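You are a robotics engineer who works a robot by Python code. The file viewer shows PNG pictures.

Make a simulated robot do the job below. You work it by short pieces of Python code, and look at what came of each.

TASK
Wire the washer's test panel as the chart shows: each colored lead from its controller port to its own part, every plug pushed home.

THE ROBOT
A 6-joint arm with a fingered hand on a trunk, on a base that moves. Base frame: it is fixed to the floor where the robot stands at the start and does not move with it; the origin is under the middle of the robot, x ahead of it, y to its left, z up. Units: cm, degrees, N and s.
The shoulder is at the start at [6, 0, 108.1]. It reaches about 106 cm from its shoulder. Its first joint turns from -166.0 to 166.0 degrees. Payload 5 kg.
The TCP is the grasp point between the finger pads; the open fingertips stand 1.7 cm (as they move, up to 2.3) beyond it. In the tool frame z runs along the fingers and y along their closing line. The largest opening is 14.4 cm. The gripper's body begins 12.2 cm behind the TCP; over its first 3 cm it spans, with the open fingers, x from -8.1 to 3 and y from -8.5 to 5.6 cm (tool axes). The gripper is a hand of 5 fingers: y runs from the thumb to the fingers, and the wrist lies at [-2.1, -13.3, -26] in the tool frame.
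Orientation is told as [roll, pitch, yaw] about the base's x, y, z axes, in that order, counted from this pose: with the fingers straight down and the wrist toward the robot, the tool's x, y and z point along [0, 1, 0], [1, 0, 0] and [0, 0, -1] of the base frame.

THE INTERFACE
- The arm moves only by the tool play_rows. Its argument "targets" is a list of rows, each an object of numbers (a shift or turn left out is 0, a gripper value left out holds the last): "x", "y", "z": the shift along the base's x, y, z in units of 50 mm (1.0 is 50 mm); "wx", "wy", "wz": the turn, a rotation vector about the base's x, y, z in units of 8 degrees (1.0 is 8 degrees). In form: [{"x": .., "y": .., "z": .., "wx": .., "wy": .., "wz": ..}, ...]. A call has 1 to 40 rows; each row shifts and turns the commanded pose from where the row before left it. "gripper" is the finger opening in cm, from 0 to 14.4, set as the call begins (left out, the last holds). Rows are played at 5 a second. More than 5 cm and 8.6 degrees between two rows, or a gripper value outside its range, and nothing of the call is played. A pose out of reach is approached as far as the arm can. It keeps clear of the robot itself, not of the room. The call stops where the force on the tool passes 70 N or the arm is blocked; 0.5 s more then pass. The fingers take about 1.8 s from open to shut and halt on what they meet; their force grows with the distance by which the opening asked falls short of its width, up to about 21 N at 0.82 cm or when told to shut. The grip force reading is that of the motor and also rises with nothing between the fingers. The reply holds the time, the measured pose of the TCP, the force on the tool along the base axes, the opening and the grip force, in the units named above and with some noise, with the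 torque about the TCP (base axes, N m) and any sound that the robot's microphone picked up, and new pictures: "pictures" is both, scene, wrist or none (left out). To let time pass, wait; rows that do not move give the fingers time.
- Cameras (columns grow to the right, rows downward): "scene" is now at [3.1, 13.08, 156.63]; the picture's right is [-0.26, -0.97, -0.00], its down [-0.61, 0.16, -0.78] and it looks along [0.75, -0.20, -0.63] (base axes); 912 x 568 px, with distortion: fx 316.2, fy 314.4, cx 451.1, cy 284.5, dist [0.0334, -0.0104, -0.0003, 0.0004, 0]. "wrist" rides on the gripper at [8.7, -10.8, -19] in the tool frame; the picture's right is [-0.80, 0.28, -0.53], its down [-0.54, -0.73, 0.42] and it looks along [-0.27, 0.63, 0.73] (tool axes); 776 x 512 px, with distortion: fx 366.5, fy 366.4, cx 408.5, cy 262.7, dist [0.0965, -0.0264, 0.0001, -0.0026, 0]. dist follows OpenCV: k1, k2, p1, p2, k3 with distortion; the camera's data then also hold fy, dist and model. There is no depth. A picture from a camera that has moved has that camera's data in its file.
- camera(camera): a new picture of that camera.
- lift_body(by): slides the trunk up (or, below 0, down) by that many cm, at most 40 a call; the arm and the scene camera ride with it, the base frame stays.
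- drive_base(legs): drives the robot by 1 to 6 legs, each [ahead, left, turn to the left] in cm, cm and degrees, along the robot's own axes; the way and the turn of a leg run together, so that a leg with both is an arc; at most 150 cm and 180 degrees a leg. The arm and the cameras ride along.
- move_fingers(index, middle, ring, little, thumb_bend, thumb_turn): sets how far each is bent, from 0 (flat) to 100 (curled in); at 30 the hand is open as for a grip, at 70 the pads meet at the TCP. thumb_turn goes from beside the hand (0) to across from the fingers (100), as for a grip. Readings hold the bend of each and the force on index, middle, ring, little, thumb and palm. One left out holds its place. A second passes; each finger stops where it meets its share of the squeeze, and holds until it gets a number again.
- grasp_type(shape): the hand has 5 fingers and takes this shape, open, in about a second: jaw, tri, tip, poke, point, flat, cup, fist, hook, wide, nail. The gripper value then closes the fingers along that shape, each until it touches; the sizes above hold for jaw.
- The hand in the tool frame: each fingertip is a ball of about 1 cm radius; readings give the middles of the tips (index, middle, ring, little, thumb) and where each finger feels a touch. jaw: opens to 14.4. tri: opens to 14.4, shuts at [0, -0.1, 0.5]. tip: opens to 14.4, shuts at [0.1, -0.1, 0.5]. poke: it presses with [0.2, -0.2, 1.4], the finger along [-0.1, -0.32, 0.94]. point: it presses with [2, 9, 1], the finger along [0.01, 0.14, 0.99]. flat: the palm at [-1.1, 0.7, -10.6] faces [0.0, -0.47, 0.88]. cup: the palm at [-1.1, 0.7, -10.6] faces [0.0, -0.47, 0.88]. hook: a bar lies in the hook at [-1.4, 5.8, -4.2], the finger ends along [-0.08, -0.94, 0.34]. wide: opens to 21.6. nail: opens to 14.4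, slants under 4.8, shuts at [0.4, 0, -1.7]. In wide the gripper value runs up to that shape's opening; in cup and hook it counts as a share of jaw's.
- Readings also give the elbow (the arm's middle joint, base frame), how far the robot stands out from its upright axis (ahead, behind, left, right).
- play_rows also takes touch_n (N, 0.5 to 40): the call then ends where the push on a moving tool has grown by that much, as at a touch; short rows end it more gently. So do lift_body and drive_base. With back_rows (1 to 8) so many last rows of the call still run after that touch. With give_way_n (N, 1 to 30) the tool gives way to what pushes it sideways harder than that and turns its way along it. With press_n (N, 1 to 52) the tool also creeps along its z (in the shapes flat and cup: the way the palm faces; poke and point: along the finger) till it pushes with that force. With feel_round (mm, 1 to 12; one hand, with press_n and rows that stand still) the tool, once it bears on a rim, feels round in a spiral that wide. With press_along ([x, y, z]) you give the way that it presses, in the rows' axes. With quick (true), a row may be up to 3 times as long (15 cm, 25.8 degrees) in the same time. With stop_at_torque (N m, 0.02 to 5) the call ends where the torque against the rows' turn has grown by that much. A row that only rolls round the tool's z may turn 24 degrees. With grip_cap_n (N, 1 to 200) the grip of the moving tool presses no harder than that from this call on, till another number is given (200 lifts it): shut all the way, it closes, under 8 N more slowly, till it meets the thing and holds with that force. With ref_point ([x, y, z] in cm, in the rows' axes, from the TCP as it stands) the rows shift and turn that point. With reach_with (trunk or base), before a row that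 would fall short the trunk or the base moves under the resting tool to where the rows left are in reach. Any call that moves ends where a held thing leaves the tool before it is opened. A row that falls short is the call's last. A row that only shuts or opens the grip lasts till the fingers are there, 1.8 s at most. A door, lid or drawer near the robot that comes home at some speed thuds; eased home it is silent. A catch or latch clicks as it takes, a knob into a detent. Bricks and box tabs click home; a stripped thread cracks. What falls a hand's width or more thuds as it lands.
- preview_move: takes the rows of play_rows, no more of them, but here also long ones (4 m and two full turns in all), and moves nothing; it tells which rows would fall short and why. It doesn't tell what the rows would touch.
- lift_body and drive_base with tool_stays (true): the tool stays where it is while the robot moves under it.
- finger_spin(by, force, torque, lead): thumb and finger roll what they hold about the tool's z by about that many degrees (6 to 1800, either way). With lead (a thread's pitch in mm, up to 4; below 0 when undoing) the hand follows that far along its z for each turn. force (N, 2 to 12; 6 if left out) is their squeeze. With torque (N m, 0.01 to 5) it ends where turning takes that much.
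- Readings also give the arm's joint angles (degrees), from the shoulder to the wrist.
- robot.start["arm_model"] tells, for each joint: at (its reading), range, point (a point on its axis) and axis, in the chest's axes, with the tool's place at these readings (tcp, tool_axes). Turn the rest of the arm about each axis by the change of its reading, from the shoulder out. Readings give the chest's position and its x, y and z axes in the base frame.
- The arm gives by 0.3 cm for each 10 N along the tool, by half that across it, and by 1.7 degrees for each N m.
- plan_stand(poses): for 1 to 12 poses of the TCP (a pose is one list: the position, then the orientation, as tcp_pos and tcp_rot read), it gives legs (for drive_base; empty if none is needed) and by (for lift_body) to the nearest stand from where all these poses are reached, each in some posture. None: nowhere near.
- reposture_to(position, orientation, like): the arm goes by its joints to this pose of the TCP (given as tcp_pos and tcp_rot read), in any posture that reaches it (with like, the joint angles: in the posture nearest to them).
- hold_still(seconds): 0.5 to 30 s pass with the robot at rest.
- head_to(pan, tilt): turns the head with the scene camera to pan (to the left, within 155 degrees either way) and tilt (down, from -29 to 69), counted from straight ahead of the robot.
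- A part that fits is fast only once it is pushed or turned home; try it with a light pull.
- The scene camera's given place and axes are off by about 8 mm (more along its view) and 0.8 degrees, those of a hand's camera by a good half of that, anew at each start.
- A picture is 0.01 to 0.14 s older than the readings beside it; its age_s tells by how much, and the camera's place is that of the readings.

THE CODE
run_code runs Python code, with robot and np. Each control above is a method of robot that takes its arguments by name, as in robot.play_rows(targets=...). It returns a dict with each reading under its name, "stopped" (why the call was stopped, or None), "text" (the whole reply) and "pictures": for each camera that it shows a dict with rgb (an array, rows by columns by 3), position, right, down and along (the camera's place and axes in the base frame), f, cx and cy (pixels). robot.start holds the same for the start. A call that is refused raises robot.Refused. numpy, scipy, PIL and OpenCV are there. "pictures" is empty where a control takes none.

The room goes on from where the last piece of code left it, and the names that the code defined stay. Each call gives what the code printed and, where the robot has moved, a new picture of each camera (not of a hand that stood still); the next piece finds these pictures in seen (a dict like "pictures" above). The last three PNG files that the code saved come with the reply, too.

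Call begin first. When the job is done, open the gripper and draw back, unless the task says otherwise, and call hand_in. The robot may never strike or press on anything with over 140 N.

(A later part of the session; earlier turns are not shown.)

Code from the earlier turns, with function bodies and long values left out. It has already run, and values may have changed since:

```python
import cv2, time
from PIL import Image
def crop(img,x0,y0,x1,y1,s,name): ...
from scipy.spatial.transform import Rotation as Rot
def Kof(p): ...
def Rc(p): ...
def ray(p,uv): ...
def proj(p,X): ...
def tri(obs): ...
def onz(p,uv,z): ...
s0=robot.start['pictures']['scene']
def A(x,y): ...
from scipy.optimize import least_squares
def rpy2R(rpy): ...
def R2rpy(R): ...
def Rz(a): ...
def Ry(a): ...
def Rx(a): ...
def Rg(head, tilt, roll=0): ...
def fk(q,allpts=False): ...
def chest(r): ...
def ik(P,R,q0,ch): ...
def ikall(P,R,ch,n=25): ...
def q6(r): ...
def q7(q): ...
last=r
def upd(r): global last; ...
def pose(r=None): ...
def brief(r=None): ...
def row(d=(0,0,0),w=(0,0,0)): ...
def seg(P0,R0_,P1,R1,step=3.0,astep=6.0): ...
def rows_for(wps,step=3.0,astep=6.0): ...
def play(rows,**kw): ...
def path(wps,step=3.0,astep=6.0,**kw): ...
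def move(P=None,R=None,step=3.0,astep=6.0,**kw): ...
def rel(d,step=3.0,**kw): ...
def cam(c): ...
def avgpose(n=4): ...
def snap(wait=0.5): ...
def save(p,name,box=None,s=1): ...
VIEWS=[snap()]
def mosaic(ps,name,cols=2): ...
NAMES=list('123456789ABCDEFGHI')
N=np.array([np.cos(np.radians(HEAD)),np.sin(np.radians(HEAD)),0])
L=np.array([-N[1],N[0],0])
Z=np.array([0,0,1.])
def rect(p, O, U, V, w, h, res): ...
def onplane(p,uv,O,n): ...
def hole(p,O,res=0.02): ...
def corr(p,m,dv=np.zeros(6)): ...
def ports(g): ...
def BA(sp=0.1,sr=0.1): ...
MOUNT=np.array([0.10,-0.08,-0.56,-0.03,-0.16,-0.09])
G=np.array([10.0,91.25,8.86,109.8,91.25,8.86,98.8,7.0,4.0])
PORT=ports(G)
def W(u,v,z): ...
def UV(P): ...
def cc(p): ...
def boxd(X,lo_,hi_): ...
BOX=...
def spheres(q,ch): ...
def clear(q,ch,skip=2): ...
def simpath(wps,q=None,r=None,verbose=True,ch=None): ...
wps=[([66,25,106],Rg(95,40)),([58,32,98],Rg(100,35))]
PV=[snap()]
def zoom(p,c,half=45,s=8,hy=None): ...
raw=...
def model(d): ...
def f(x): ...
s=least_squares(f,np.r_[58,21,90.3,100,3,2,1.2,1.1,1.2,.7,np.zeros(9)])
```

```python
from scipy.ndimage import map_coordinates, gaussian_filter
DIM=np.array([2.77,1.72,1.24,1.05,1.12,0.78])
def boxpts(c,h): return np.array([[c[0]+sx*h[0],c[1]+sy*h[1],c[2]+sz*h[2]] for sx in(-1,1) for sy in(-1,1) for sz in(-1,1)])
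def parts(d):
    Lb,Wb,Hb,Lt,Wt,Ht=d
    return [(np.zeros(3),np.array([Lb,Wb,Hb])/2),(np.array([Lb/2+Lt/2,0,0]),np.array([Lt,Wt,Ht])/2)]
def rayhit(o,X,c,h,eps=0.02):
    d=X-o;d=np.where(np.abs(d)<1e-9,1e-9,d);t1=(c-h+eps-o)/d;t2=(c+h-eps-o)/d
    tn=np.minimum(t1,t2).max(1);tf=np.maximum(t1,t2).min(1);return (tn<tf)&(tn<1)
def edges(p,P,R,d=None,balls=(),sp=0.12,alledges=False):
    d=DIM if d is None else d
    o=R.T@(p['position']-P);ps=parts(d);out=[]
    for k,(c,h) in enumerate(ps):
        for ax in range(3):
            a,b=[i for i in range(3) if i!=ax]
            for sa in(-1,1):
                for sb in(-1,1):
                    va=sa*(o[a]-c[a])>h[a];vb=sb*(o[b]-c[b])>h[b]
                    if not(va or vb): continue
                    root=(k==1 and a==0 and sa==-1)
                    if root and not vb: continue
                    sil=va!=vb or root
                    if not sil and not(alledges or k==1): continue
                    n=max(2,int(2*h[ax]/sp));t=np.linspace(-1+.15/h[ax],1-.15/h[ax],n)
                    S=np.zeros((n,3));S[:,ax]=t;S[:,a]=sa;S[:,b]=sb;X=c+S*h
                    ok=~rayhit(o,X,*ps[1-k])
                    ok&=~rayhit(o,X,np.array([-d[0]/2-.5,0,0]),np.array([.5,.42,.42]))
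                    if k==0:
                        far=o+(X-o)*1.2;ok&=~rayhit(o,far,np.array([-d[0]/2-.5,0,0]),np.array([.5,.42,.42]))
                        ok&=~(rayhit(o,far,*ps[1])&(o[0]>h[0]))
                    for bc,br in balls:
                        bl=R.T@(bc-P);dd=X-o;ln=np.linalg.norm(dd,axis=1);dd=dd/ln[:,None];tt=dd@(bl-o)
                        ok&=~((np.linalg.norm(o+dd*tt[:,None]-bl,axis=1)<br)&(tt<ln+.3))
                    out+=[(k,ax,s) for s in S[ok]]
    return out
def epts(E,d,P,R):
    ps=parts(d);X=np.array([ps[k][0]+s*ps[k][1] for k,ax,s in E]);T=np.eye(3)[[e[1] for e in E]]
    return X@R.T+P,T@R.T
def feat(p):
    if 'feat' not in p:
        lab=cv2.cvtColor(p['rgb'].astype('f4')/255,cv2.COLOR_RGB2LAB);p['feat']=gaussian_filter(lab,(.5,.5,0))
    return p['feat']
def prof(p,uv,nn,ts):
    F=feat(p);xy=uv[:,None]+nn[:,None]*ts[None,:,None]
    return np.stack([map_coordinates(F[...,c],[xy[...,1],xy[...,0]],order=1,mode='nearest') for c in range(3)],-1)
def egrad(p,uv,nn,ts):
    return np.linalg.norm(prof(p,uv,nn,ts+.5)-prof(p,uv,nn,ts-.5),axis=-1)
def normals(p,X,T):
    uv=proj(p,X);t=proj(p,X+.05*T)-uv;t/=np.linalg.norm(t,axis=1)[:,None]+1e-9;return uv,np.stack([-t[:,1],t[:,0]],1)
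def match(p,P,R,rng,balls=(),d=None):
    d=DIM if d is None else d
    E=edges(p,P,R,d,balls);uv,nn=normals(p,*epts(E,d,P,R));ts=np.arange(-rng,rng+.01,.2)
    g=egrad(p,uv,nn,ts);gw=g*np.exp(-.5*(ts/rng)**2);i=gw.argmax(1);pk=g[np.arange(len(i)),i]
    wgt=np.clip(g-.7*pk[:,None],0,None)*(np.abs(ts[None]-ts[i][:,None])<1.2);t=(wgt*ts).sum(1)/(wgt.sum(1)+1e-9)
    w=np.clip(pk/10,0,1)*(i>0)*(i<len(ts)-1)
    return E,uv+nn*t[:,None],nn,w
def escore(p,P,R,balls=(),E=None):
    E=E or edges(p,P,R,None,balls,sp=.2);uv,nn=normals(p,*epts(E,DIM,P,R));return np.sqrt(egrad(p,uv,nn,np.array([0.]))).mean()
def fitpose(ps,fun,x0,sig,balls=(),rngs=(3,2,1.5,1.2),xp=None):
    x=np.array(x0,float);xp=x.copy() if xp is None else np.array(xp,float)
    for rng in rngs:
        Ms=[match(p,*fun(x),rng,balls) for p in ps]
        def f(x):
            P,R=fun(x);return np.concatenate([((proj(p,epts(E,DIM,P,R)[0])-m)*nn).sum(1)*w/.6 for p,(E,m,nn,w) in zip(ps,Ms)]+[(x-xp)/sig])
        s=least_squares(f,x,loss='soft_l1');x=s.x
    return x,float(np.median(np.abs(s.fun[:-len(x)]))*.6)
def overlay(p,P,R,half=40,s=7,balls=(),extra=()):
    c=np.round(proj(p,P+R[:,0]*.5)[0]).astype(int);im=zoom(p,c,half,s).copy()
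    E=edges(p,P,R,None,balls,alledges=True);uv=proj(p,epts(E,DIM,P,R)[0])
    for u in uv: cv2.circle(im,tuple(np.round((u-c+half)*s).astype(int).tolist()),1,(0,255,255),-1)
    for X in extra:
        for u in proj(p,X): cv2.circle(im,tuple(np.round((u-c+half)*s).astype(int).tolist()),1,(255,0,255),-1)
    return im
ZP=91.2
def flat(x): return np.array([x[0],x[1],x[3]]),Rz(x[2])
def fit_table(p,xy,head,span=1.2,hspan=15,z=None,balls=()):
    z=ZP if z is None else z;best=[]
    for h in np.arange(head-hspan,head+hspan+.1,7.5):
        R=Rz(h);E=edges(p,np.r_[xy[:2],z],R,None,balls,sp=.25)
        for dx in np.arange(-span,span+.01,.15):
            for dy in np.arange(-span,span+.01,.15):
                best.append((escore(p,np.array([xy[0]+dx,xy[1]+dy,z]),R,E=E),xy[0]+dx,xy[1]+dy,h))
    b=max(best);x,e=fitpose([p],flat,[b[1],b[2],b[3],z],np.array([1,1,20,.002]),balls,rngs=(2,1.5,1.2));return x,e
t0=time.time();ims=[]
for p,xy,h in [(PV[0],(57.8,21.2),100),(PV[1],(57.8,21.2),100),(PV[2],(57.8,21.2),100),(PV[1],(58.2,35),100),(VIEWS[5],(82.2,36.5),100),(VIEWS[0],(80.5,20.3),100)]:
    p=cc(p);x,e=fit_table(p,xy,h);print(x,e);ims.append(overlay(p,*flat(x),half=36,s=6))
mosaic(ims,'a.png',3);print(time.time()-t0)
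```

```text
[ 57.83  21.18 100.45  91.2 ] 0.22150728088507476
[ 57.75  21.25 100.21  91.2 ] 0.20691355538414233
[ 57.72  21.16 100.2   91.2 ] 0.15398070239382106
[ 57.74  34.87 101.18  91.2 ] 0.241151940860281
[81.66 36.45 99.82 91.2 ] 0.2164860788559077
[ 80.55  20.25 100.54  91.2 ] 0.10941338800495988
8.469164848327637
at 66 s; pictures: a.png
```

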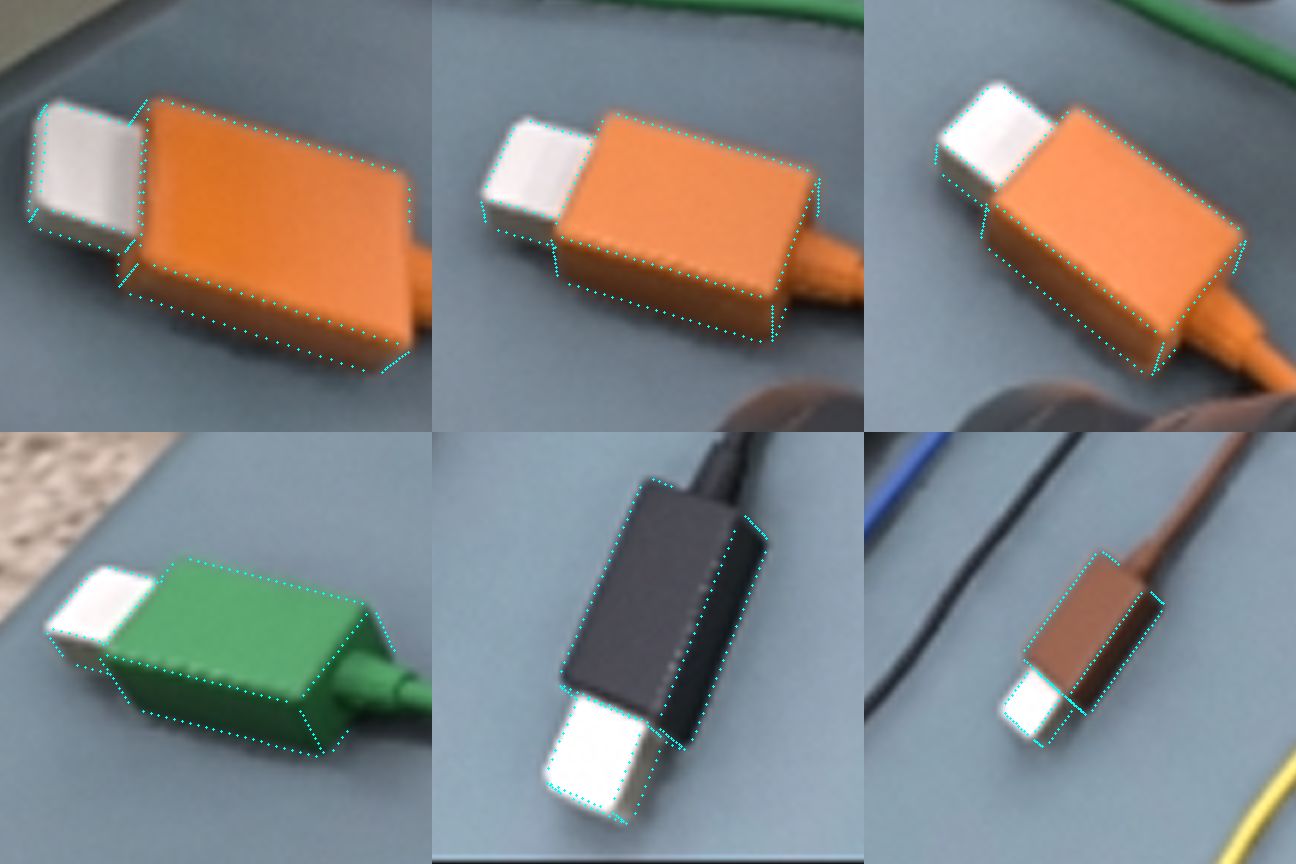

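```python
c0,C0=chest(last);TILT=38
for dz in (8,0,-12,-24):
    ch=(c0+[0,0,dz],C0);print('dz',dz)
    qs=ikall(W(-15,0,110),Rg(10,TILT),ch)
    for q in qs:
        out=[]
        for (u,v,h) in [(-8,13,100),(-27,30,100),(-34,-19,100),(-20,0,150),(-20,-10,-30)]:
            q2,e,j,cl=simpath([(W(u,v,102),Rg(h,TILT)),(W(u,v,92),None)],q=q,ch=ch,verbose=False);out.append('%.1f/%d'%(e,j))
        for n in 'AI19':
            q2,e,j,cl=simpath([(PORT[n]-2*N,Rg(10,TILT))],q=q,ch=ch,verbose=False);out.append(n+' %.1f/%d'%(e,j))
        print('  ',q.round(),out)
```

```text
dz 8
   [-18.  21. 101. -79.  55. 138.] ['0.2/44', '1.5/86', '0.1/63', '0.1/39', '0.0/4', 'A 0.0/7', 'I 0.0/5', '1 0.0/14', '9 0.0/6']
   [-18.  21. 101. 130. -55. -12.] ['0.0/85', '0.0/42', '0.0/71', '0.0/76', '0.0/4', 'A 0.0/7', 'I 0.0/5', '1 0.0/14', '9 0.0/6']
dz 0
   [-18.  16.  96. -73.  61. 125.] ['0.0/28', '0.0/40', '0.0/51', '0.0/31', '0.0/4', 'A 0.0/7', 'I 0.0/5', '1 0.4/25', '9 0.0/7']
   [-18.  16.  96. 140. -61. -22.] ['15.3/117', '4.4/97', '9.2/108', '35.0/21', '0.0/5', 'A 0.0/7', 'I 0.0/5', '1 0.4/25', '9 0.0/7']
dz -12
   [-18.  13.  83. -69.  73. 106.] ['0.0/13', '0.0/12', '0.0/20', '2.2/20', '0.0/5', 'A 0.0/8', 'I 0.0/4', '1 3.3/25', '9 0.0/15']
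   [-18.  13.  83. 152. -73. -33.] ['17.0/10', '9.9/103', '27.5/13', '37.3/11', '0.0/6', 'A 0.0/8', 'I 0.0/4', '1 3.3/12', '9 1.3/7']
dz -24
   [-18.  16.  62. -69.  89.  86.] ['0.0/9', '0.0/8', '0.0/14', '5.9/15', '0.0/6', 'A 0.4/17', 'I 0.0/6', '1 7.3/20', '9 3.9/17']
   [-18.  16.  62. 163. -89. -42.] ['19.0/6', '12.1/5', '29.6/9', '39.8/7', '2.1/6', 'A 0.7/10', 'I 0.0/6', '1 7.2/6', '9 5.2/3']
at 66 s; pictures: none, as the robot has not moved
```

```python
t0=time.time()
for du,dv,dz in [(12,0,-12),(12,0,-22),(12,8,-22),(12,-8,-22),(12,0,-30)]:
    ch=(c0+du*N+dv*L+[0,0,dz],C0)
    q,e=ik(W(-15,0,110),Rg(10,TILT),np.array([-18,10,90,-70,70,100.]),ch);out=[]
    for (u,v,h,t) in [(-8,13,100,TILT),(-27,30,100,TILT),(-34,-19,100,TILT),(-20,0,150,TILT),(-20,-10,-40,TILT),(-15,-15,100,5),(-20,0,180,5),(-20,0,-40,5)]:
        q2,e,j,cl=simpath([(W(u,v,102),Rg(h,t)),(W(u,v,92),None)],q=q,ch=ch,verbose=False);out.append('%.1f/%d/%d'%(e,j,q2[4]))
    for n in 'AI19':
        q2,e,j,cl=simpath([(PORT[n]-2*N,Rg(10,TILT))],q=q,ch=ch,verbose=False);out.append(n+' %.1f/%d'%(e,q2[2]))
    print(du,dv,dz,q.round(),out)
print(time.time()-t0, onz(s0,(262,500),0))
```

```text
12 0 -12 [-20.  -6. 105. -70.  73. 110.] ['0.0/16/49', '0.0/12/26', '0.0/23/91', '0.0/17/116', '0.0/5/100', '0.0/13/48', '0.0/19/103', '0.0/10/128', 'A 0.0/83', 'I 0.0/92', '1 0.0/52', '9 0.0/72']
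12 0 -22 [-20.  -5.  90. -70.  85.  95.] ['0.0/11/57', '0.0/8/36', '0.0/17/102', '0.0/12/130', '0.0/6/112', '0.0/10/61', '0.0/13/118', '3.6/11/153', 'A 0.0/71', 'I 0.0/81', '1 0.3/11', '9 0.0/53']
12 8 -22 [ -9.  -6.  91. -62.  75.  89.] ['0.0/10/66', '0.0/8/48', '0.0/16/109', '1.7/12/145', '0.0/5/103', '0.0/10/68', '0.0/13/128', '2.2/12/144', 'A 0.0/78', 'I 0.0/77', '1 0.0/43', '9 0.0/40']
12 -8 -22 [-30.  -2.  86. -77.  95.  98.] ['0.0/11/49', '0.0/9/27', '0.0/17/95', '0.0/12/119', '0.0/7/121', '0.0/10/56', '0.0/13/110', '5.2/12/163', 'A 0.0/61', 'I 0.0/83', '1 3.1/11', '9 0.0/61']
12 0 -30 [-20.  -1.  74. -72.  95.  82.] ['0.0/8/66', '0.0/7/47', '0.0/14/111', '2.0/11/145', '0.0/8/123', '0.0/9/74', '1.3/14/134', '7.6/14/163', 'A 0.0/57', 'I 0.0/69', '1 3.7/11', '9 0.0/11']
15.023750066757202 [70.64 77.85  0.  ]
at 66 s; pictures: none, as the robot has not moved
```

```python
simpath([([58,20,112],None),([60,12,126],Rg(100,38))])
path([([58,20,112],None),([60,12,126],Rg(100,38))]);brief()
P=np.array([60,10,128.]);R=Rg(10,38)
q,e=ik(P,R,np.array([-25,-10,110,-70,70,110.]),chest(last));print(q,e)
r=upd(robot.reposture_to(position=list(P),orientation=list(R2rpy(R)),like=q7(q)));brief()
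r=upd(robot.drive_base(legs=[[11.5,4,0]]));brief();print(r['robot x, y, heading'],r['chest position'])
r=upd(robot.lift_body(by=-12));brief();print(r['robot x, y, heading'],r['chest position'])
```

```text
sim [-30.81  16.74 112.  ] [  -3.    4.  103. -118.  -64.  158.] err 0.00 jump 7 {}
  sim [-30.23   8.52 126.  ] [  12.   -3.   99. -106.  -73.  172.] err 2.77 jump 7 {}
t 68.3 P [59.43, 14.64, 121.4] rot [33.7, -0.9, 16.8] F [0.6, 1.1, 0.2] w 5.01 gf 0.2 q [6.3, 0.3, 0.0, 97.5, -112.3, -72.5, 172.6] stop None {}
[-30.36  -8.94  99.3  -75.88  89.54 104.18] 3.740024759513881e-14
t 74.2 P [59.91, 9.96, 127.94] rot [38.1, 0.0, -80.2] F [-0.2, -0.5, 0.3] w 5.01 gf 0.1 q [-30.4, -8.6, 0.0, 99.0, -76.0, 89.6, 104.4] stop None {}
t 75.8 P [71.93, 13.98, 127.91] rot [38.1, 0.0, -80.3] F [0.7, 0.0, -1.0] w 5.01 gf 0.1 q [-30.4, -8.6, 0.0, 99.0, -76.0, 89.6, 104.4] stop None {}
[12.32, 4.12, -0.1] [11.89, 4.16, 107.98]
t 77.8 P [71.84, 13.98, 116.11] rot [38.2, 0.0, -80.4] F [-0.1, -0.1, -0.2] w 5.01 gf 0.3 q [-30.4, -8.7, 0.0, 99.2, -76.0, 89.5, 104.7] stop None {}
[12.33, 4.12, -0.1] [11.87, 3.98, 96.14]
at 78 s; pictures: scene, wrist
```

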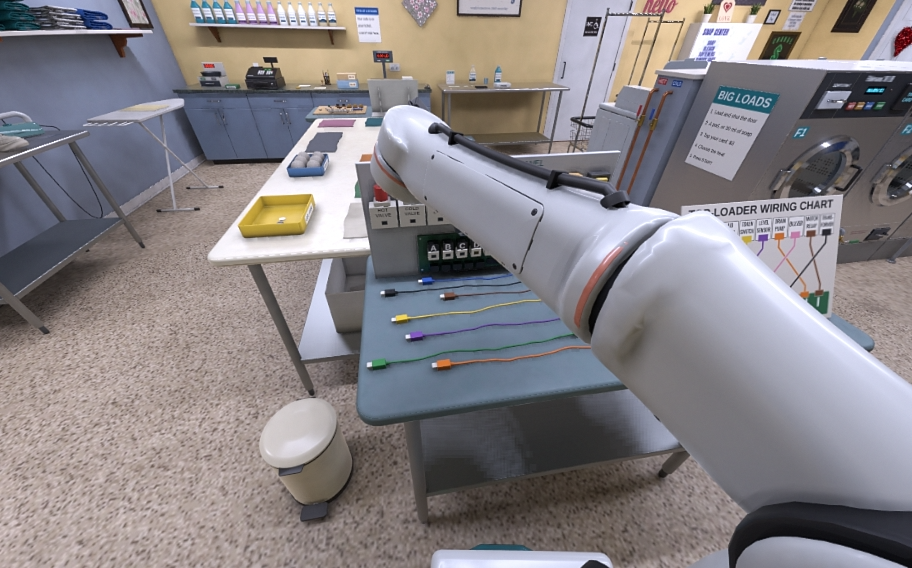

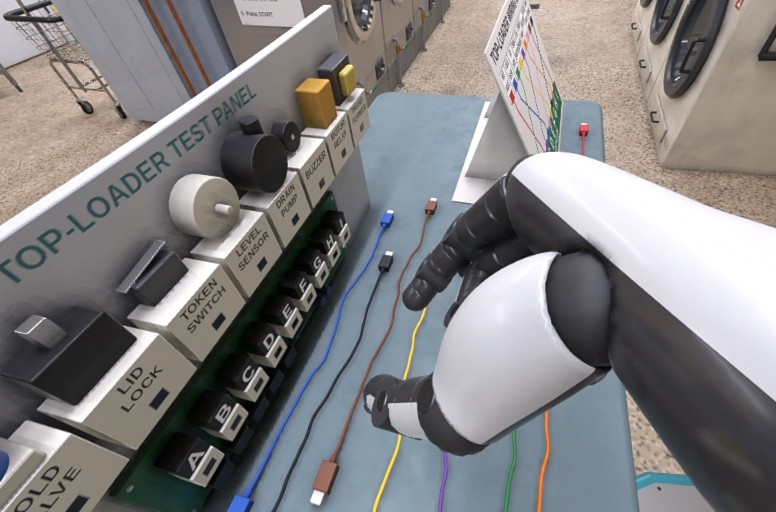

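```python
def visible(p,X,tips=None):
    uv=proj(p,X)[0];return 12<uv[0]<764 and 12<uv[1]<500 and np.dot(X-p['position'],p['along'])>5
HANDMASK=np.zeros((512,776),'u1');cv2.fillPoly(HANDMASK,[np.array([(395,300),(425,245),(500,175),(515,150),(570,145),(776,218),(776,512),(700,512),(600,390),(480,462),(365,430),(360,370),(420,345)])],1)
def holes(p,skip=''):
    out=[]
    for n in NAMES:
        if n in skip or not visible(p,PORT[n]): continue
        uv=proj(p,PORT[n])[0]
        if HANDMASK[int(uv[1]),int(uv[0])]: continue
        v=PORT[n]-p['position']
        if v@N/np.linalg.norm(v)<.22: continue
        c,im,s=hole(p,PORT[n])
        if c is None: continue
        c,im,s=hole(p,c)
        if c is not None and abs(s[0]-1.31)<.13 and abs(s[1]-.94)<.13: out.append((n,proj(p,c)[0]))
    return out
def register(p,skip='',verbose=True):
    p=cc(p);H=holes(p,skip)
    if len(H)<3:
        if verbose: print('reg: few',[h[0] for h in H])
        return p,None
    X=np.array([PORT[h[0]] for h in H]);uv=np.array([h[1] for h in H])
    f=lambda dv: np.r_[(proj(corr(p,np.zeros(6),dv),X)-uv).ravel()/.25,dv[:3]/.15,dv[3:]/.12]
    s=least_squares(f,np.zeros(6),loss='soft_l1')
    if verbose: print('reg',''.join(h[0] for h in H),'dNLZ',np.array([s.x[:3]@N,s.x[:3]@L,s.x[2]]),s.x[3:],'rms px %.2f'%(np.sqrt((s.fun[:-6]**2).mean())*.25))
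    return corr(p,np.zeros(6),s.x),s.x
p=snap();V2=[p];register(p)
wps=[(W(-16,13,103),Rg(55,TILT)),(W(-9,12,97),Rg(100,TILT))]
q,e,j,cl=simpath(wps)
path(wps[:1],gripper=3.6);p=snap();V2.append(p);register(p);brief()
path(wps[1:]);p=snap();V2.append(p);register(p);brief()
```

```text
reg 3456789ABCDEFGI dNLZ [-0.06  0.02  0.04] [-0.04  0.05 -0.06] rms px 0.06
  sim [-16.  13. 103.] [-13. -14. 123. -25.  25.  69.] err 0.00 jump 12 {}
  sim [-9. 12. 97.] [  5.  16.  98.  43.  56. -51.] err 0.00 jump 23 {'parts': (4.4, 'h8'), 'low': (2.7, 'h5')}
reg 12345678ABCDEFG dNLZ [-0.11 -0.06  0.01] [-0.03  0.03  0.01] rms px 0.06
t 80.9 P [73.08, 18.72, 102.96] rot [37.9, -0.1, -35.2] F [0.11, -0.17, 0.13] w 3.57 gf 0.1 q [-13.3, -14.6, 0.0, 123.0, -26.2, 25.5, 70.0] stop None {}
reg 12345AB dNLZ [-0.14 -0.07 -0.1 ] [ 0.02 -0.01 -0.02] rms px 0.07
t 83.5 P [80.45, 19.12, 97.12] rot [38.0, 0.4, 10.0] F [0.22, 0.33, -0.54] w 3.52 gf 0.1 q [5.0, 16.1, 0.0, 97.4, 42.6, 56.4, -50.3] stop None {}
at 83 s; pictures: scene, wrist
```

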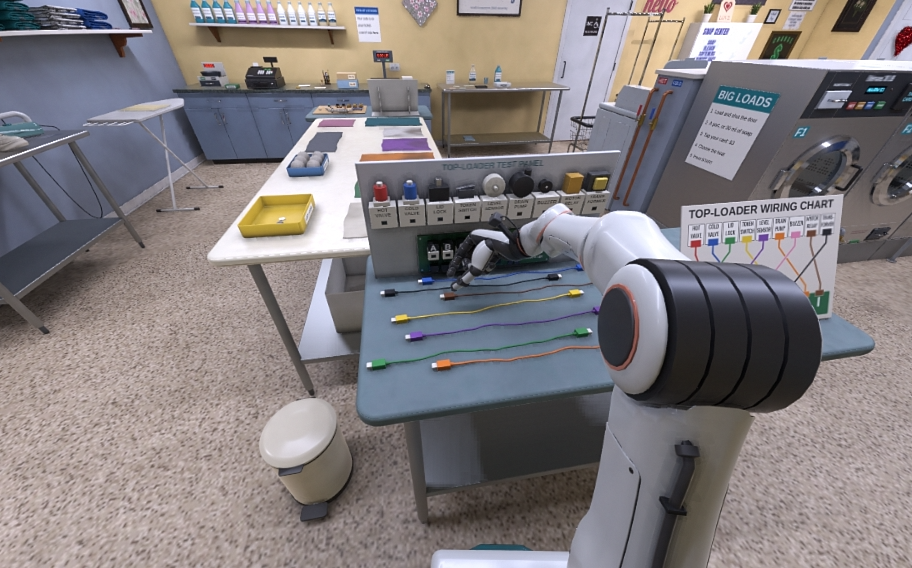

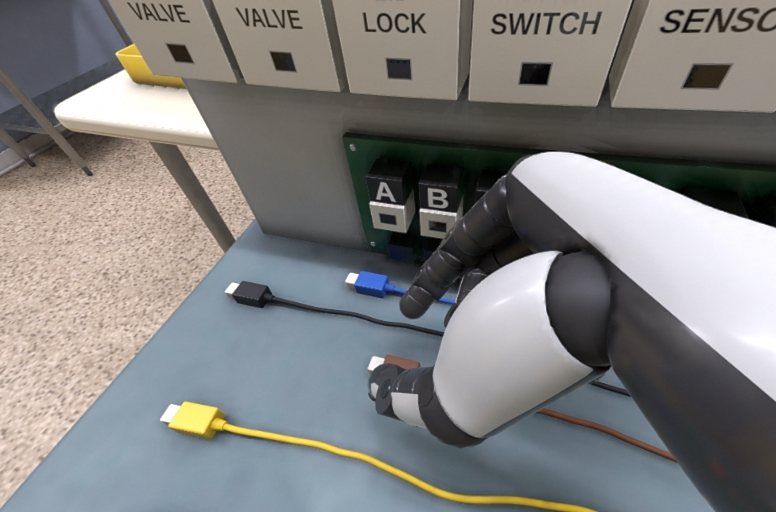

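```python
ALL=VIEWS+PV+V2
off=np.array([p['tcpR'].T@(p['position']-p['tcpP']) for p in ALL]);print(off.mean(0),off.std(0))
rr=Rot.from_matrix([p['tcpR'].T@Rc(p) for p in ALL]);RCT=rr.mean().as_matrix();print((rr*rr.mean().inv()).as_rotvec(degrees=True).std(0))
OFF=off.mean(0)
def fkpose(p):
    c,C=p['ch'];a,b=fk(p['q']);return C@a+c,C@b
def toolof(p,pr=None):
    # tool pose from (registered) camera pose
    pr=pr or cc(p);Rn=Rc(pr)@Rot.from_rotvec(MOUNT[3:],degrees=True).as_matrix().T;pos=pr['position']-Rn@MOUNT[:3]
    R=Rn@RCT.T;return pos-R@OFF,R
for p in ALL:
    pr,dv=register(p,verbose=False)
    if dv is None: continue
    P,R=toolof(p,pr);print('tcp-reg',p['tcpP']-P,'cam-reg',toolof(p)[0]-P,'fk-reg',fkpose(p)[0]-P)
move(W(-10,9.5,95.5),Rg(100,TILT));p=snap();pr,_=register(p);brief()
x,e=fit_table(pr,(80.55,20.25),100,span=.6,hspan=0);print(x,e,UV(flat(x)[0]))
P,R=toolof(p,pr);th=np.linspace(0,6.28,40)
def ballpts(p,c,r=1.0):
    d=c-p['position'];d/=np.linalg.norm(d);a=np.cross(d,Z);a/=np.linalg.norm(a);b=np.cross(d,a);return c+r*(np.cos(th)[:,None]*a+np.sin(th)[:,None]*b)
Image.fromarray(overlay(pr,*flat(x),half=85,s=6,extra=[ballpts(pr,P+R@p['tips'][i]) for i in(0,4)])).save('a.png')
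```

```text
[  8.68 -10.82 -18.94] [0.07 0.08 0.06]
[0.06 0.07 0.08]
tcp-reg [ 0.08  0.14 -0.03] cam-reg [ 0.06  0.03 -0.01] fk-reg [0.   0.09 0.  ]
tcp-reg [0.02 0.06 0.01] cam-reg [ 0.1  -0.1   0.03] fk-reg [ 0.06 -0.07 -0.01]
tcp-reg [ 0.06  0.02 -0.06] cam-reg [ 0.    0.05 -0.11] fk-reg [ 0.05 -0.06 -0.22]
tcp-reg [-0.01 -0.02 -0.12] cam-reg [ 0.12  0.02 -0.01] fk-reg [ 0.05 -0.08 -0.1 ]
tcp-reg [ 0.01 -0.02  0.04] cam-reg [ 0.01 -0.04 -0.01] fk-reg [ 0.07  0.07 -0.13]
tcp-reg [ 0.1  -0.08  0.  ] cam-reg [0.01 0.01 0.03] fk-reg [0.02 0.15 0.05]
tcp-reg [0.11 0.03 0.01] cam-reg [-0.    0.03 -0.06] fk-reg [0.17 0.06 0.21]
tcp-reg [0.08 0.18 0.  ] cam-reg [0.07 0.04 0.03] fk-reg [0.21 0.16 0.02]
tcp-reg [0.09 0.03 0.05] cam-reg [0.03 0.14 0.01] fk-reg [ 0.26  0.14 -0.04]
tcp-reg [ 0.08  0.06 -0.01] cam-reg [ 0.02  0.05 -0.01] fk-reg [ 0.19  0.08 -0.05]
tcp-reg [0.07 0.09 0.04] cam-reg [ 0.09  0.01 -0.04] fk-reg [ 0.03  0.06 -0.12]
tcp-reg [ 0.04 -0.01 -0.02] cam-reg [ 0.1   0.08 -0.01] fk-reg [ 0.07  0.02 -0.04]
tcp-reg [0.11 0.09 0.06] cam-reg [0.12 0.09 0.09] fk-reg [ 0.1   0.17 -0.07]
reg 12345ABC dNLZ [-0.11 -0.13 -0.05] [ 0.01  0.02 -0.  ] rms px 0.09
t 85.4 P [79.59, 16.58, 95.57] rot [38.2, -0.2, 9.9] F [0.23, 0.07, 0.32] w 3.52 gf 0.0 q [8.1, 16.0, 0.0, 100.0, 44.9, 57.6, -56.0] stop None {}
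[80.51 20.09 99.72 91.2 ] 0.17176930400145754 [-8.62 12.93 91.2 ]
at 85 s; pictures: scene, wrist, a.png
```

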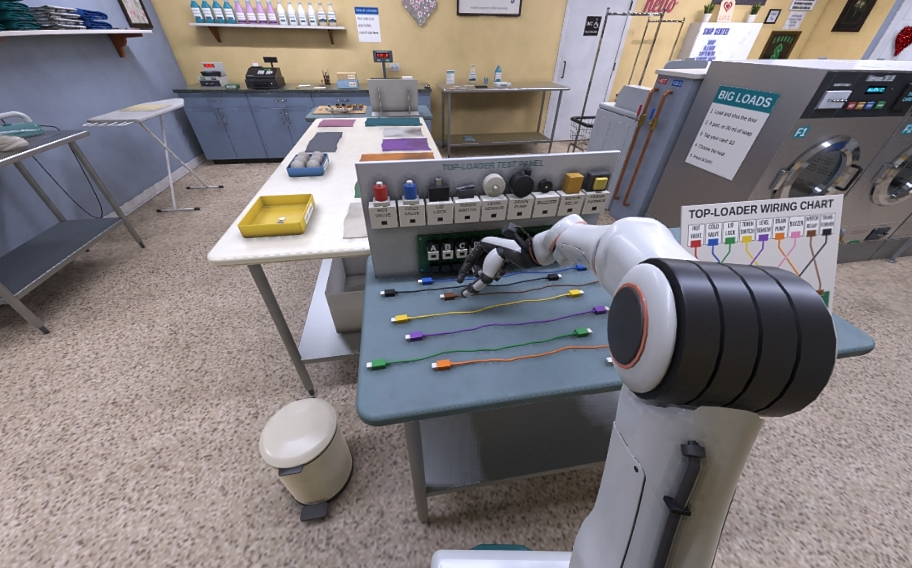

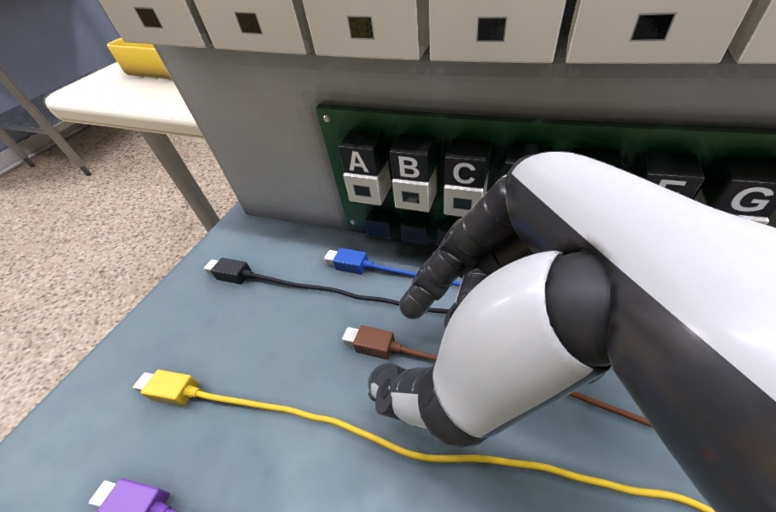

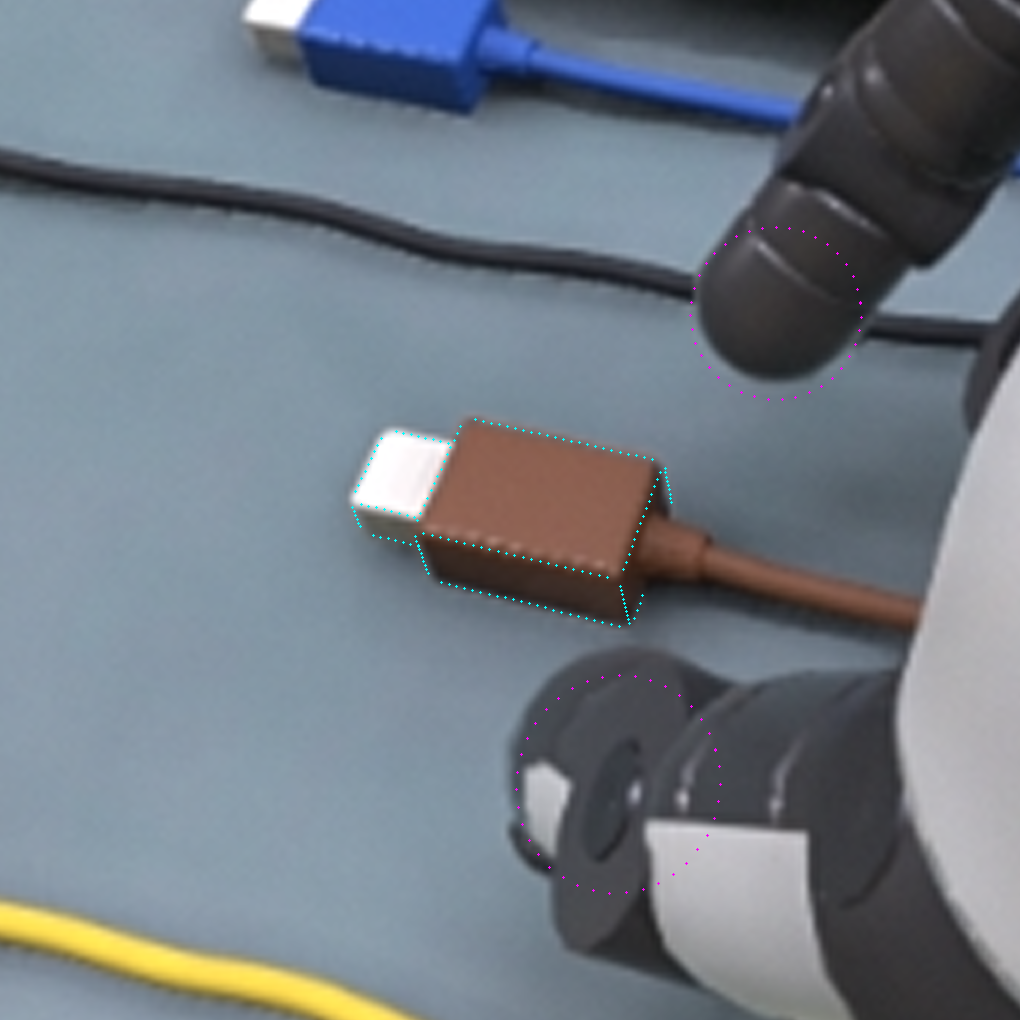

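```python
V2.append(p)
Pp,Rp=flat(x);R=Rg(x[2],TILT);BALL=np.array([0.03,0,0.47])
tgt=Pp-0.35*Rp[:,0]-R@BALL;tgt[2]=93.6
move(tgt,R,gripper=2.8);upd(robot.hold_still(seconds=.5));brief()
move(tgt,R);brief()
r=rel([0,0,-2.4],step=.15,touch_n=2);print(r['text'])
p=snap();brief();pr,_=register(p);print(toolof(p,pr)[0])
Image.fromarray(overlay(pr,*flat(x),half=60,s=7)).save('a.png')
```

```text
t 86.8 P [80.69, 19.34, 93.56] rot [37.8, 0.0, 10.1] F [-0.36, 0.37, 0.25] w 2.49 gf 0.0 q [4.6, 18.1, 0.0, 99.8, 47.3, 53.3, -54.7] stop None {}
t 87.3 P [80.63, 19.59, 93.56] rot [38.2, 0.1, 9.7] F [-0.1, 0.2, -0.5] w 2.54 gf 0.0 q [4.5, 17.9, 0.0, 100.2, 48.1, 52.9, -54.6] stop None {}
STOP: stopped in row 14: the force on the tool changed by as much as was asked; the commanded pose now lies on the row's line, as far along as the tool got
time_s: 90.5
tcp_pos: [80.83, 19.51, 91.75]
tcp_rot: [38.2, 0.1, 9.7]
contact_force: [0.0, 0.5, 1.2]
moment: [-0.02, 0.01, -0.01]
width: 2.55
grasp_force: 0.0
shape: tip
bend: [61.0, 93.0, 95.0, 96.0, 62.0, 100.0]
finger forces: [0.0, 0.0, 0.0, 0.1, 0.6, 0.1]
fingertips: [[0.11, 2.42, 0.56], [-1.1, -0.51, -6.7], [-3.45, -0.96, -7.81], [-5.15, -1.2, -8.78], [-0.01, -2.49, 0.5]]
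touch: [-, -, -, -, [-0.78, -2.7, 1.7]]
joint angles: [4.6, 19.3, 0.0, 101.0, 50.3, 51.8, -57.0]
elbow: [33.12, 2.73, 128.32]
joints allow a turn about the tool's z of: [130.0, -100.0]
trunk travel left (down, up): [-37.1, 21.9]
robot x, y, heading: [12.33, 4.12, -0.1]
stands out: [76.5, 31.9, 31.9, 31.9]
chest position: [11.93, 4.09, 96.18]
chest axes: [[1.0, -0.0011, -0.0012], [0.0011, 1.0, -0.0004], [0.0012, 0.0004, 1.0]]
head pan, tilt: [0.0, 37.9]
stopped in row 14: the force on the tool changed by as much as was asked; the commanded pose now lies on the row's line, as far along as the tool got
t 91.0 P [80.84, 19.52, 91.76] rot [38.2, 0.1, 9.7] F [0.16, 0.03, 0.85] w 2.61 gf 0.0 q [4.6, 19.3, 0.0, 101.0, 50.3, 51.7, -57.0] stop None {}
reg ABF dNLZ [-0.04  0.03  0.09] [-0.   -0.01 -0.  ] rms px 0.02
[80.63 19.46 91.79]
at 91 s; pictures: scene, wrist, a.png
```

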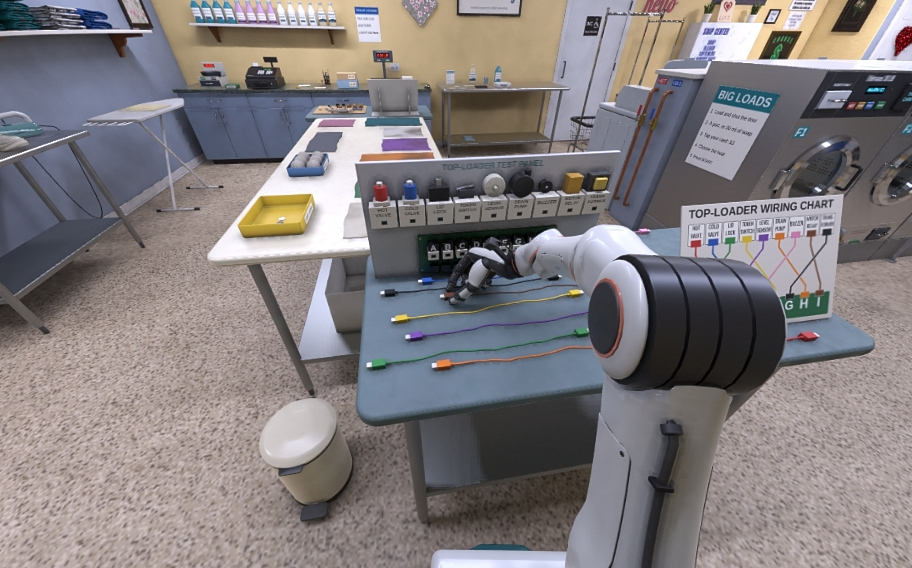

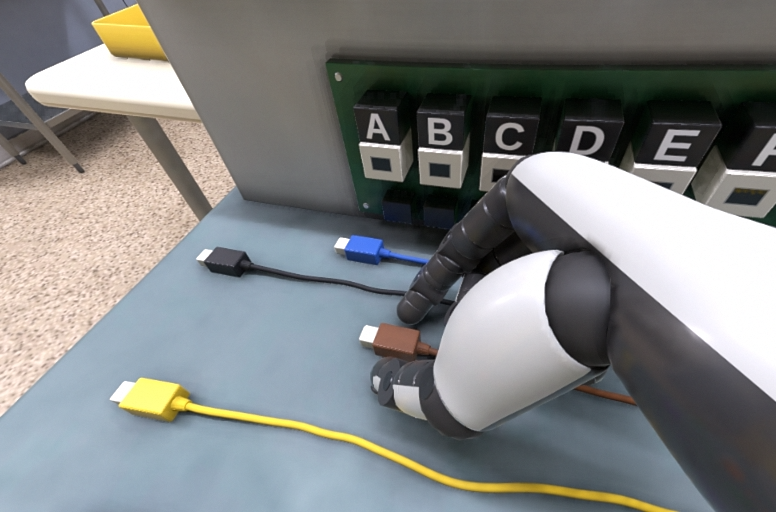

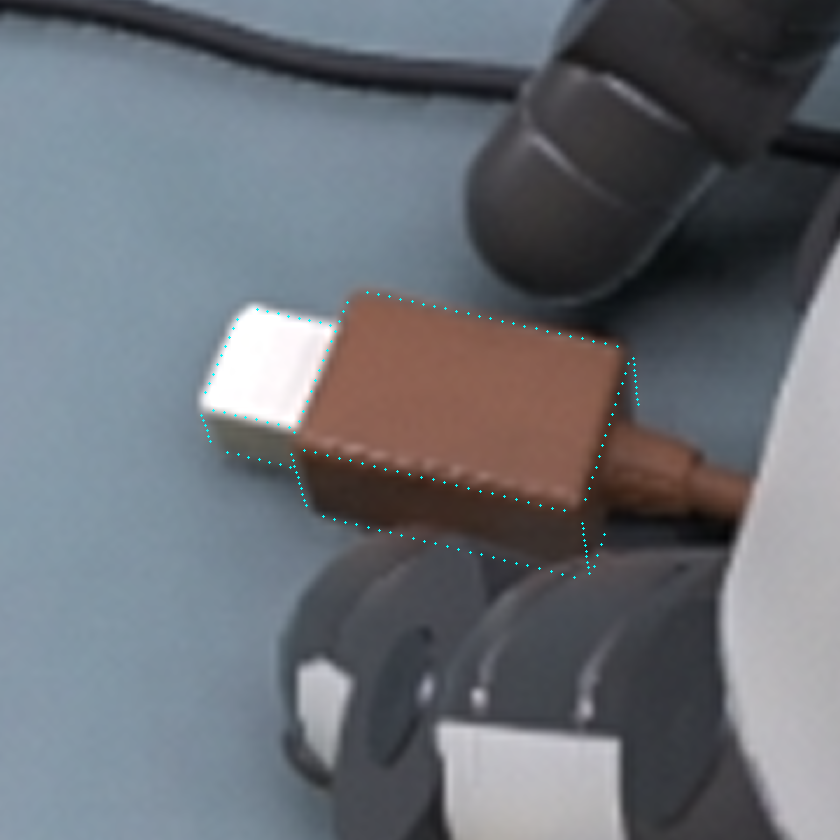

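```python
V2.append(p)
def fing(r=None):
    r=r or last;print('   ff',r['finger forces'],'touch',r.get('touch'),'tips',r['fingertips'][0],r['fingertips'][4])
for i in range(5):
    r=play([row((0,0,-.1)),row(),row(),row()]);brief();fing()
    if r['finger forces'][0]>.4 or r['contact_force'][2]>10: break
```

```text
t 91.9 P [80.84, 19.53, 91.75] rot [38.2, 0.2, 9.7] F [0.06, -0.66, 2.18] w 2.61 gf 0.0 q [4.6, 19.3, 0.0, 101.0, 50.2, 51.8, -56.9] stop None {}
   ff [0.0, 0.0, 0.1, 0.0, 2.8, 0.0] touch [None, None, None, None, [-0.87, -2.81, 1.66]] tips [0.11, 2.42, 0.56] [-0.01, -2.49, 0.5]
t 93.1 P [80.6, 19.52, 91.77] rot [38.4, 0.1, 9.6] F [0.25, 0.38, 3.58] w 2.69 gf 0.2 q [4.6, 19.3, 0.0, 101.2, 50.4, 51.8, -57.1] stop None {}
   ff [0.5, 0.1, 0.0, 0.0, 3.1, 0.1] touch [[-0.74, 2.5, 1.66], None, None, None, [-0.84, -2.68, 1.62]] tips [0.11, 2.42, 0.56] [-0.01, -2.49, 0.5]
at 93 s; pictures: scene, wrist
```

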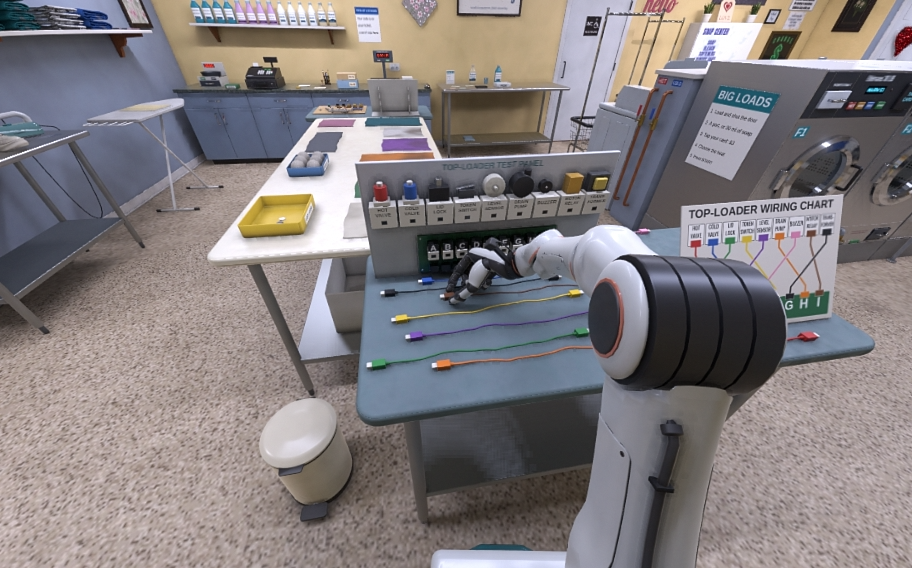

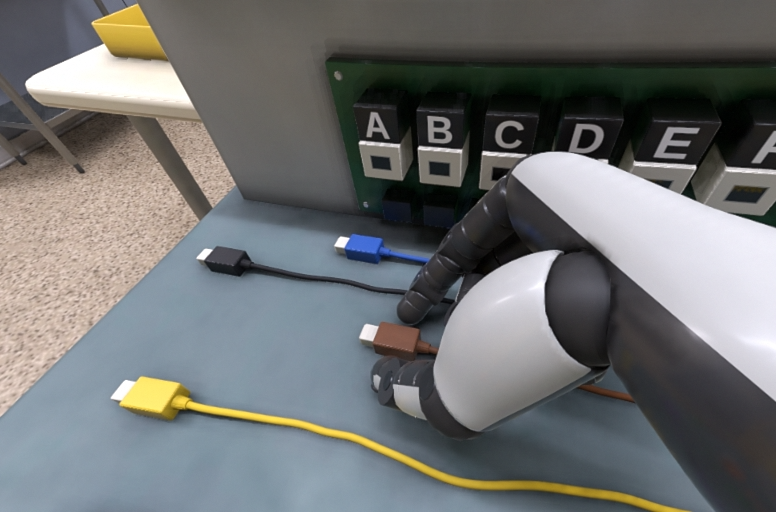

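```python
r=play([row((0,0,.3)),row(),row()]);brief();fing()
ALL=VIEWS+PV+V2
HO=[holes(cc(p)) for p in ALL]
use=[i for i in range(len(ALL)) if len(HO[i])>=3]
# orange plug corners in PV + brown plug edges, for the plug height
def BA2(zp):
    def f(x):
        m=x[:6];D=ports(x[6:15]);res=[m[:3]/.5,m[3:]/.5,[(x[13]-7)/.003,(x[14]-4)/.003]];cs={}
        for k,i in enumerate(use):
            dv=x[19+6*k:25+6*k];c=corr(ALL[i],m,dv);cs[i]=c
            res+=[(proj(c,[D[h[0]] for h in HO[i]])-np.array([h[1] for h in HO[i]])).ravel()/.12,dv[:3]/.05,dv[3:]/.05]
        M=model(DIM)@Rz(x[18]).T+x[15:18]
        for j,(o,off_,pts) in enumerate(raw):
            res+=[(proj(cs[len(VIEWS)+j],M)-((np.array(pts)-off_)/8+o)).ravel()/.6]
        if zp: res+=[[(x[17]-zp)/.04]]
        return np.concatenate(res)
    s=least_squares(f,np.r_[MOUNT,G,57.76,21.2,91.2,100,np.zeros(6*len(use))],loss='soft_l1',f_scale=2)
    sd=np.sqrt(np.diag(np.linalg.inv(s.jac.T@s.jac)))
    print('cost',s.cost,'m',s.x[:6],'+-',sd[:6]);print('g',s.x[6:19],'+-',sd[6:19]);print(s.x[19:].reshape(-1,6).std(0));return s.x
xa=BA2(None);xb=BA2(90.57)
```

```text
t 94.2 P [80.68, 19.53, 91.93] rot [38.4, 0.1, 9.6] F [0.19, 0.46, 0.53] w 2.75 gf 0.1 q [4.6, 19.1, 0.0, 101.1, 50.2, 51.8, -56.8] stop None {}
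   ff [0.0, 0.0, 0.1, 0.1, 0.1, 0.1] touch None tips [-0.04, 2.39, 0.59] [-0.15, -2.68, 0.37]
cost 56.65619580849144 m [ 0.13  0.07 -0.48  0.01 -0.17 -0.08] +- [0.04 0.06 0.08 0.03 0.05 0.05]
g [ 10.01  91.29   8.91 109.66  91.29   8.92  98.66   7.     4.    57.79  21.16  90.98  99.86] +- [0.06 0.03 0.03 0.09 0.03 0.03 0.09 0.   0.   0.04 0.03 0.11 0.28]
[0.04 0.04 0.05 0.03 0.02 0.03]
cost 62.41744109763815 m [ 0.18  0.21 -0.29  0.01 -0.2  -0.1 ] +- [0.03 0.04 0.06 0.03 0.05 0.05]
g [ 10.05  91.33   8.92 109.42  91.34   8.92  98.43   7.     4.    57.87  21.16  90.62  99.88] +- [0.06 0.03 0.03 0.06 0.03 0.03 0.06 0.   0.   0.04 0.03 0.05 0.28]
[0.04 0.05 0.05 0.03 0.02 0.04]
at 94 s; pictures: scene, wrist
```

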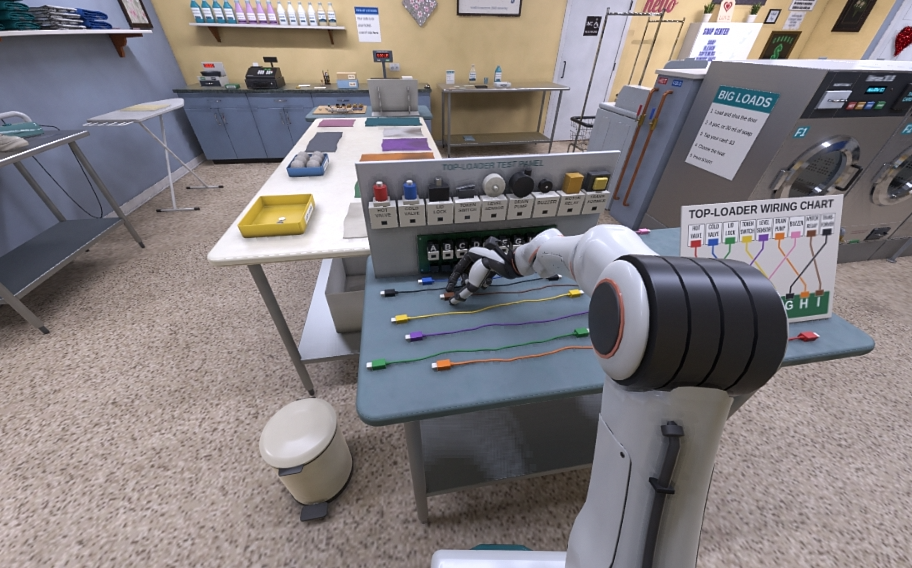

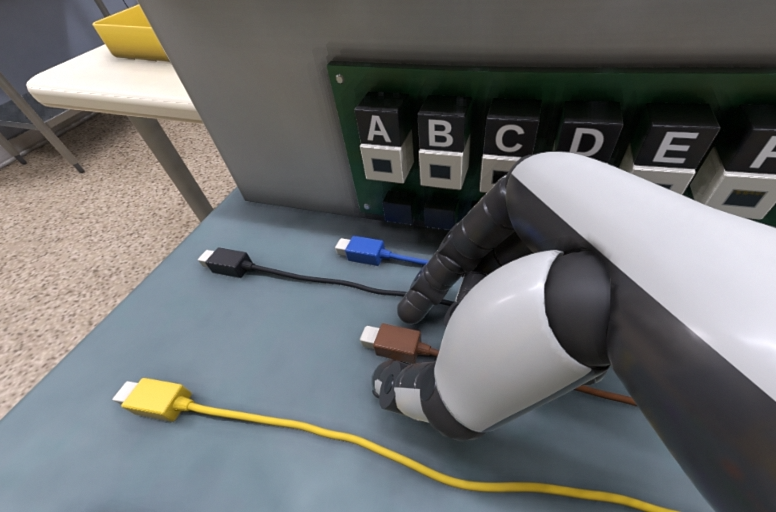

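```python
MOUNT=xb[:6].copy();G=xb[6:15].copy();G[0]=10.0;PORT=ports(G);O=np.array([G[1],G[2],0]);ZT=89.95
BOX['table']=([-40,-82,60],[25,37,ZT])
ps=[register(p,verbose=False)[0] for p in [VIEWS[0],V2[0],V2[3],V2[4]]]
x,e=fitpose(ps,flat,[80.6,20.1,100,90.68],np.array([1,1,20,1]));print(x,e)
ZP=x[3]
ps2=[register(p,verbose=False)[0] for p in PV];print(fitpose(ps2,flat,[57.87,21.16,100,90.68],np.array([1,1,20,1])))
p=snap();pr,_=register(p);P,R=toolof(p,pr);print('plug in tool',R.T@(flat(x)[0]-P))
r=play([row((0,0,-.08)),row(),row(),row(),row(),row()],gripper=0);brief();fing()
p=snap();brief();fing();pr,_=register(p)
Image.fromarray(overlay(pr,*flat(x),half=60,s=7)).save('a.png')
```

```text
[ 80.73  20.27 100.05  90.57] 0.2052008628839143
(array([ 57.82,  21.16, 100.38,  90.71]), 0.2286204488253967)
reg ABF dNLZ [-0.09 -0.01 -0.06] [ 0.04  0.03 -0.02] rms px 0.03
plug in tool [-0.34  0.21  1.51]
t 96.8 P [80.55, 19.5, 91.89] rot [38.4, 0.1, 9.6] F [0.01, 0.13, 0.21] w 1.49 gf 20.8 q [4.6, 19.2, 0.0, 101.1, 50.3, 51.8, -57.0] stop None {}
   ff [16.8, 0.1, 0.0, 0.0, 16.7, 0.0] touch [[0.22, 0.72, 0.55], None, None, None, [-0.07, -1.01, 0.62]] tips [0.27, 1.37, 0.54] [0.05, -1.79, 0.43]
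t 97.3 P [80.55, 19.5, 91.89] rot [38.4, 0.1, 9.6] F [-0.33, -0.03, 0.49] w 1.49 gf 20.9 q [4.6, 19.2, 0.0, 101.1, 50.3, 51.8, -57.0] stop None {}
   ff [16.9, 0.0, 0.0, 0.0, 16.7, 0.0] touch [[0.16, 0.72, 0.58], None, None, None, [-0.09, -1.01, 0.59]] tips [0.27, 1.37, 0.54] [0.05, -1.79, 0.43]
reg ABF dNLZ [-0.08  0.06  0.07] [ 0.01 -0.    0.01] rms px 0.03
at 97 s; pictures: scene, wrist, a.png
```

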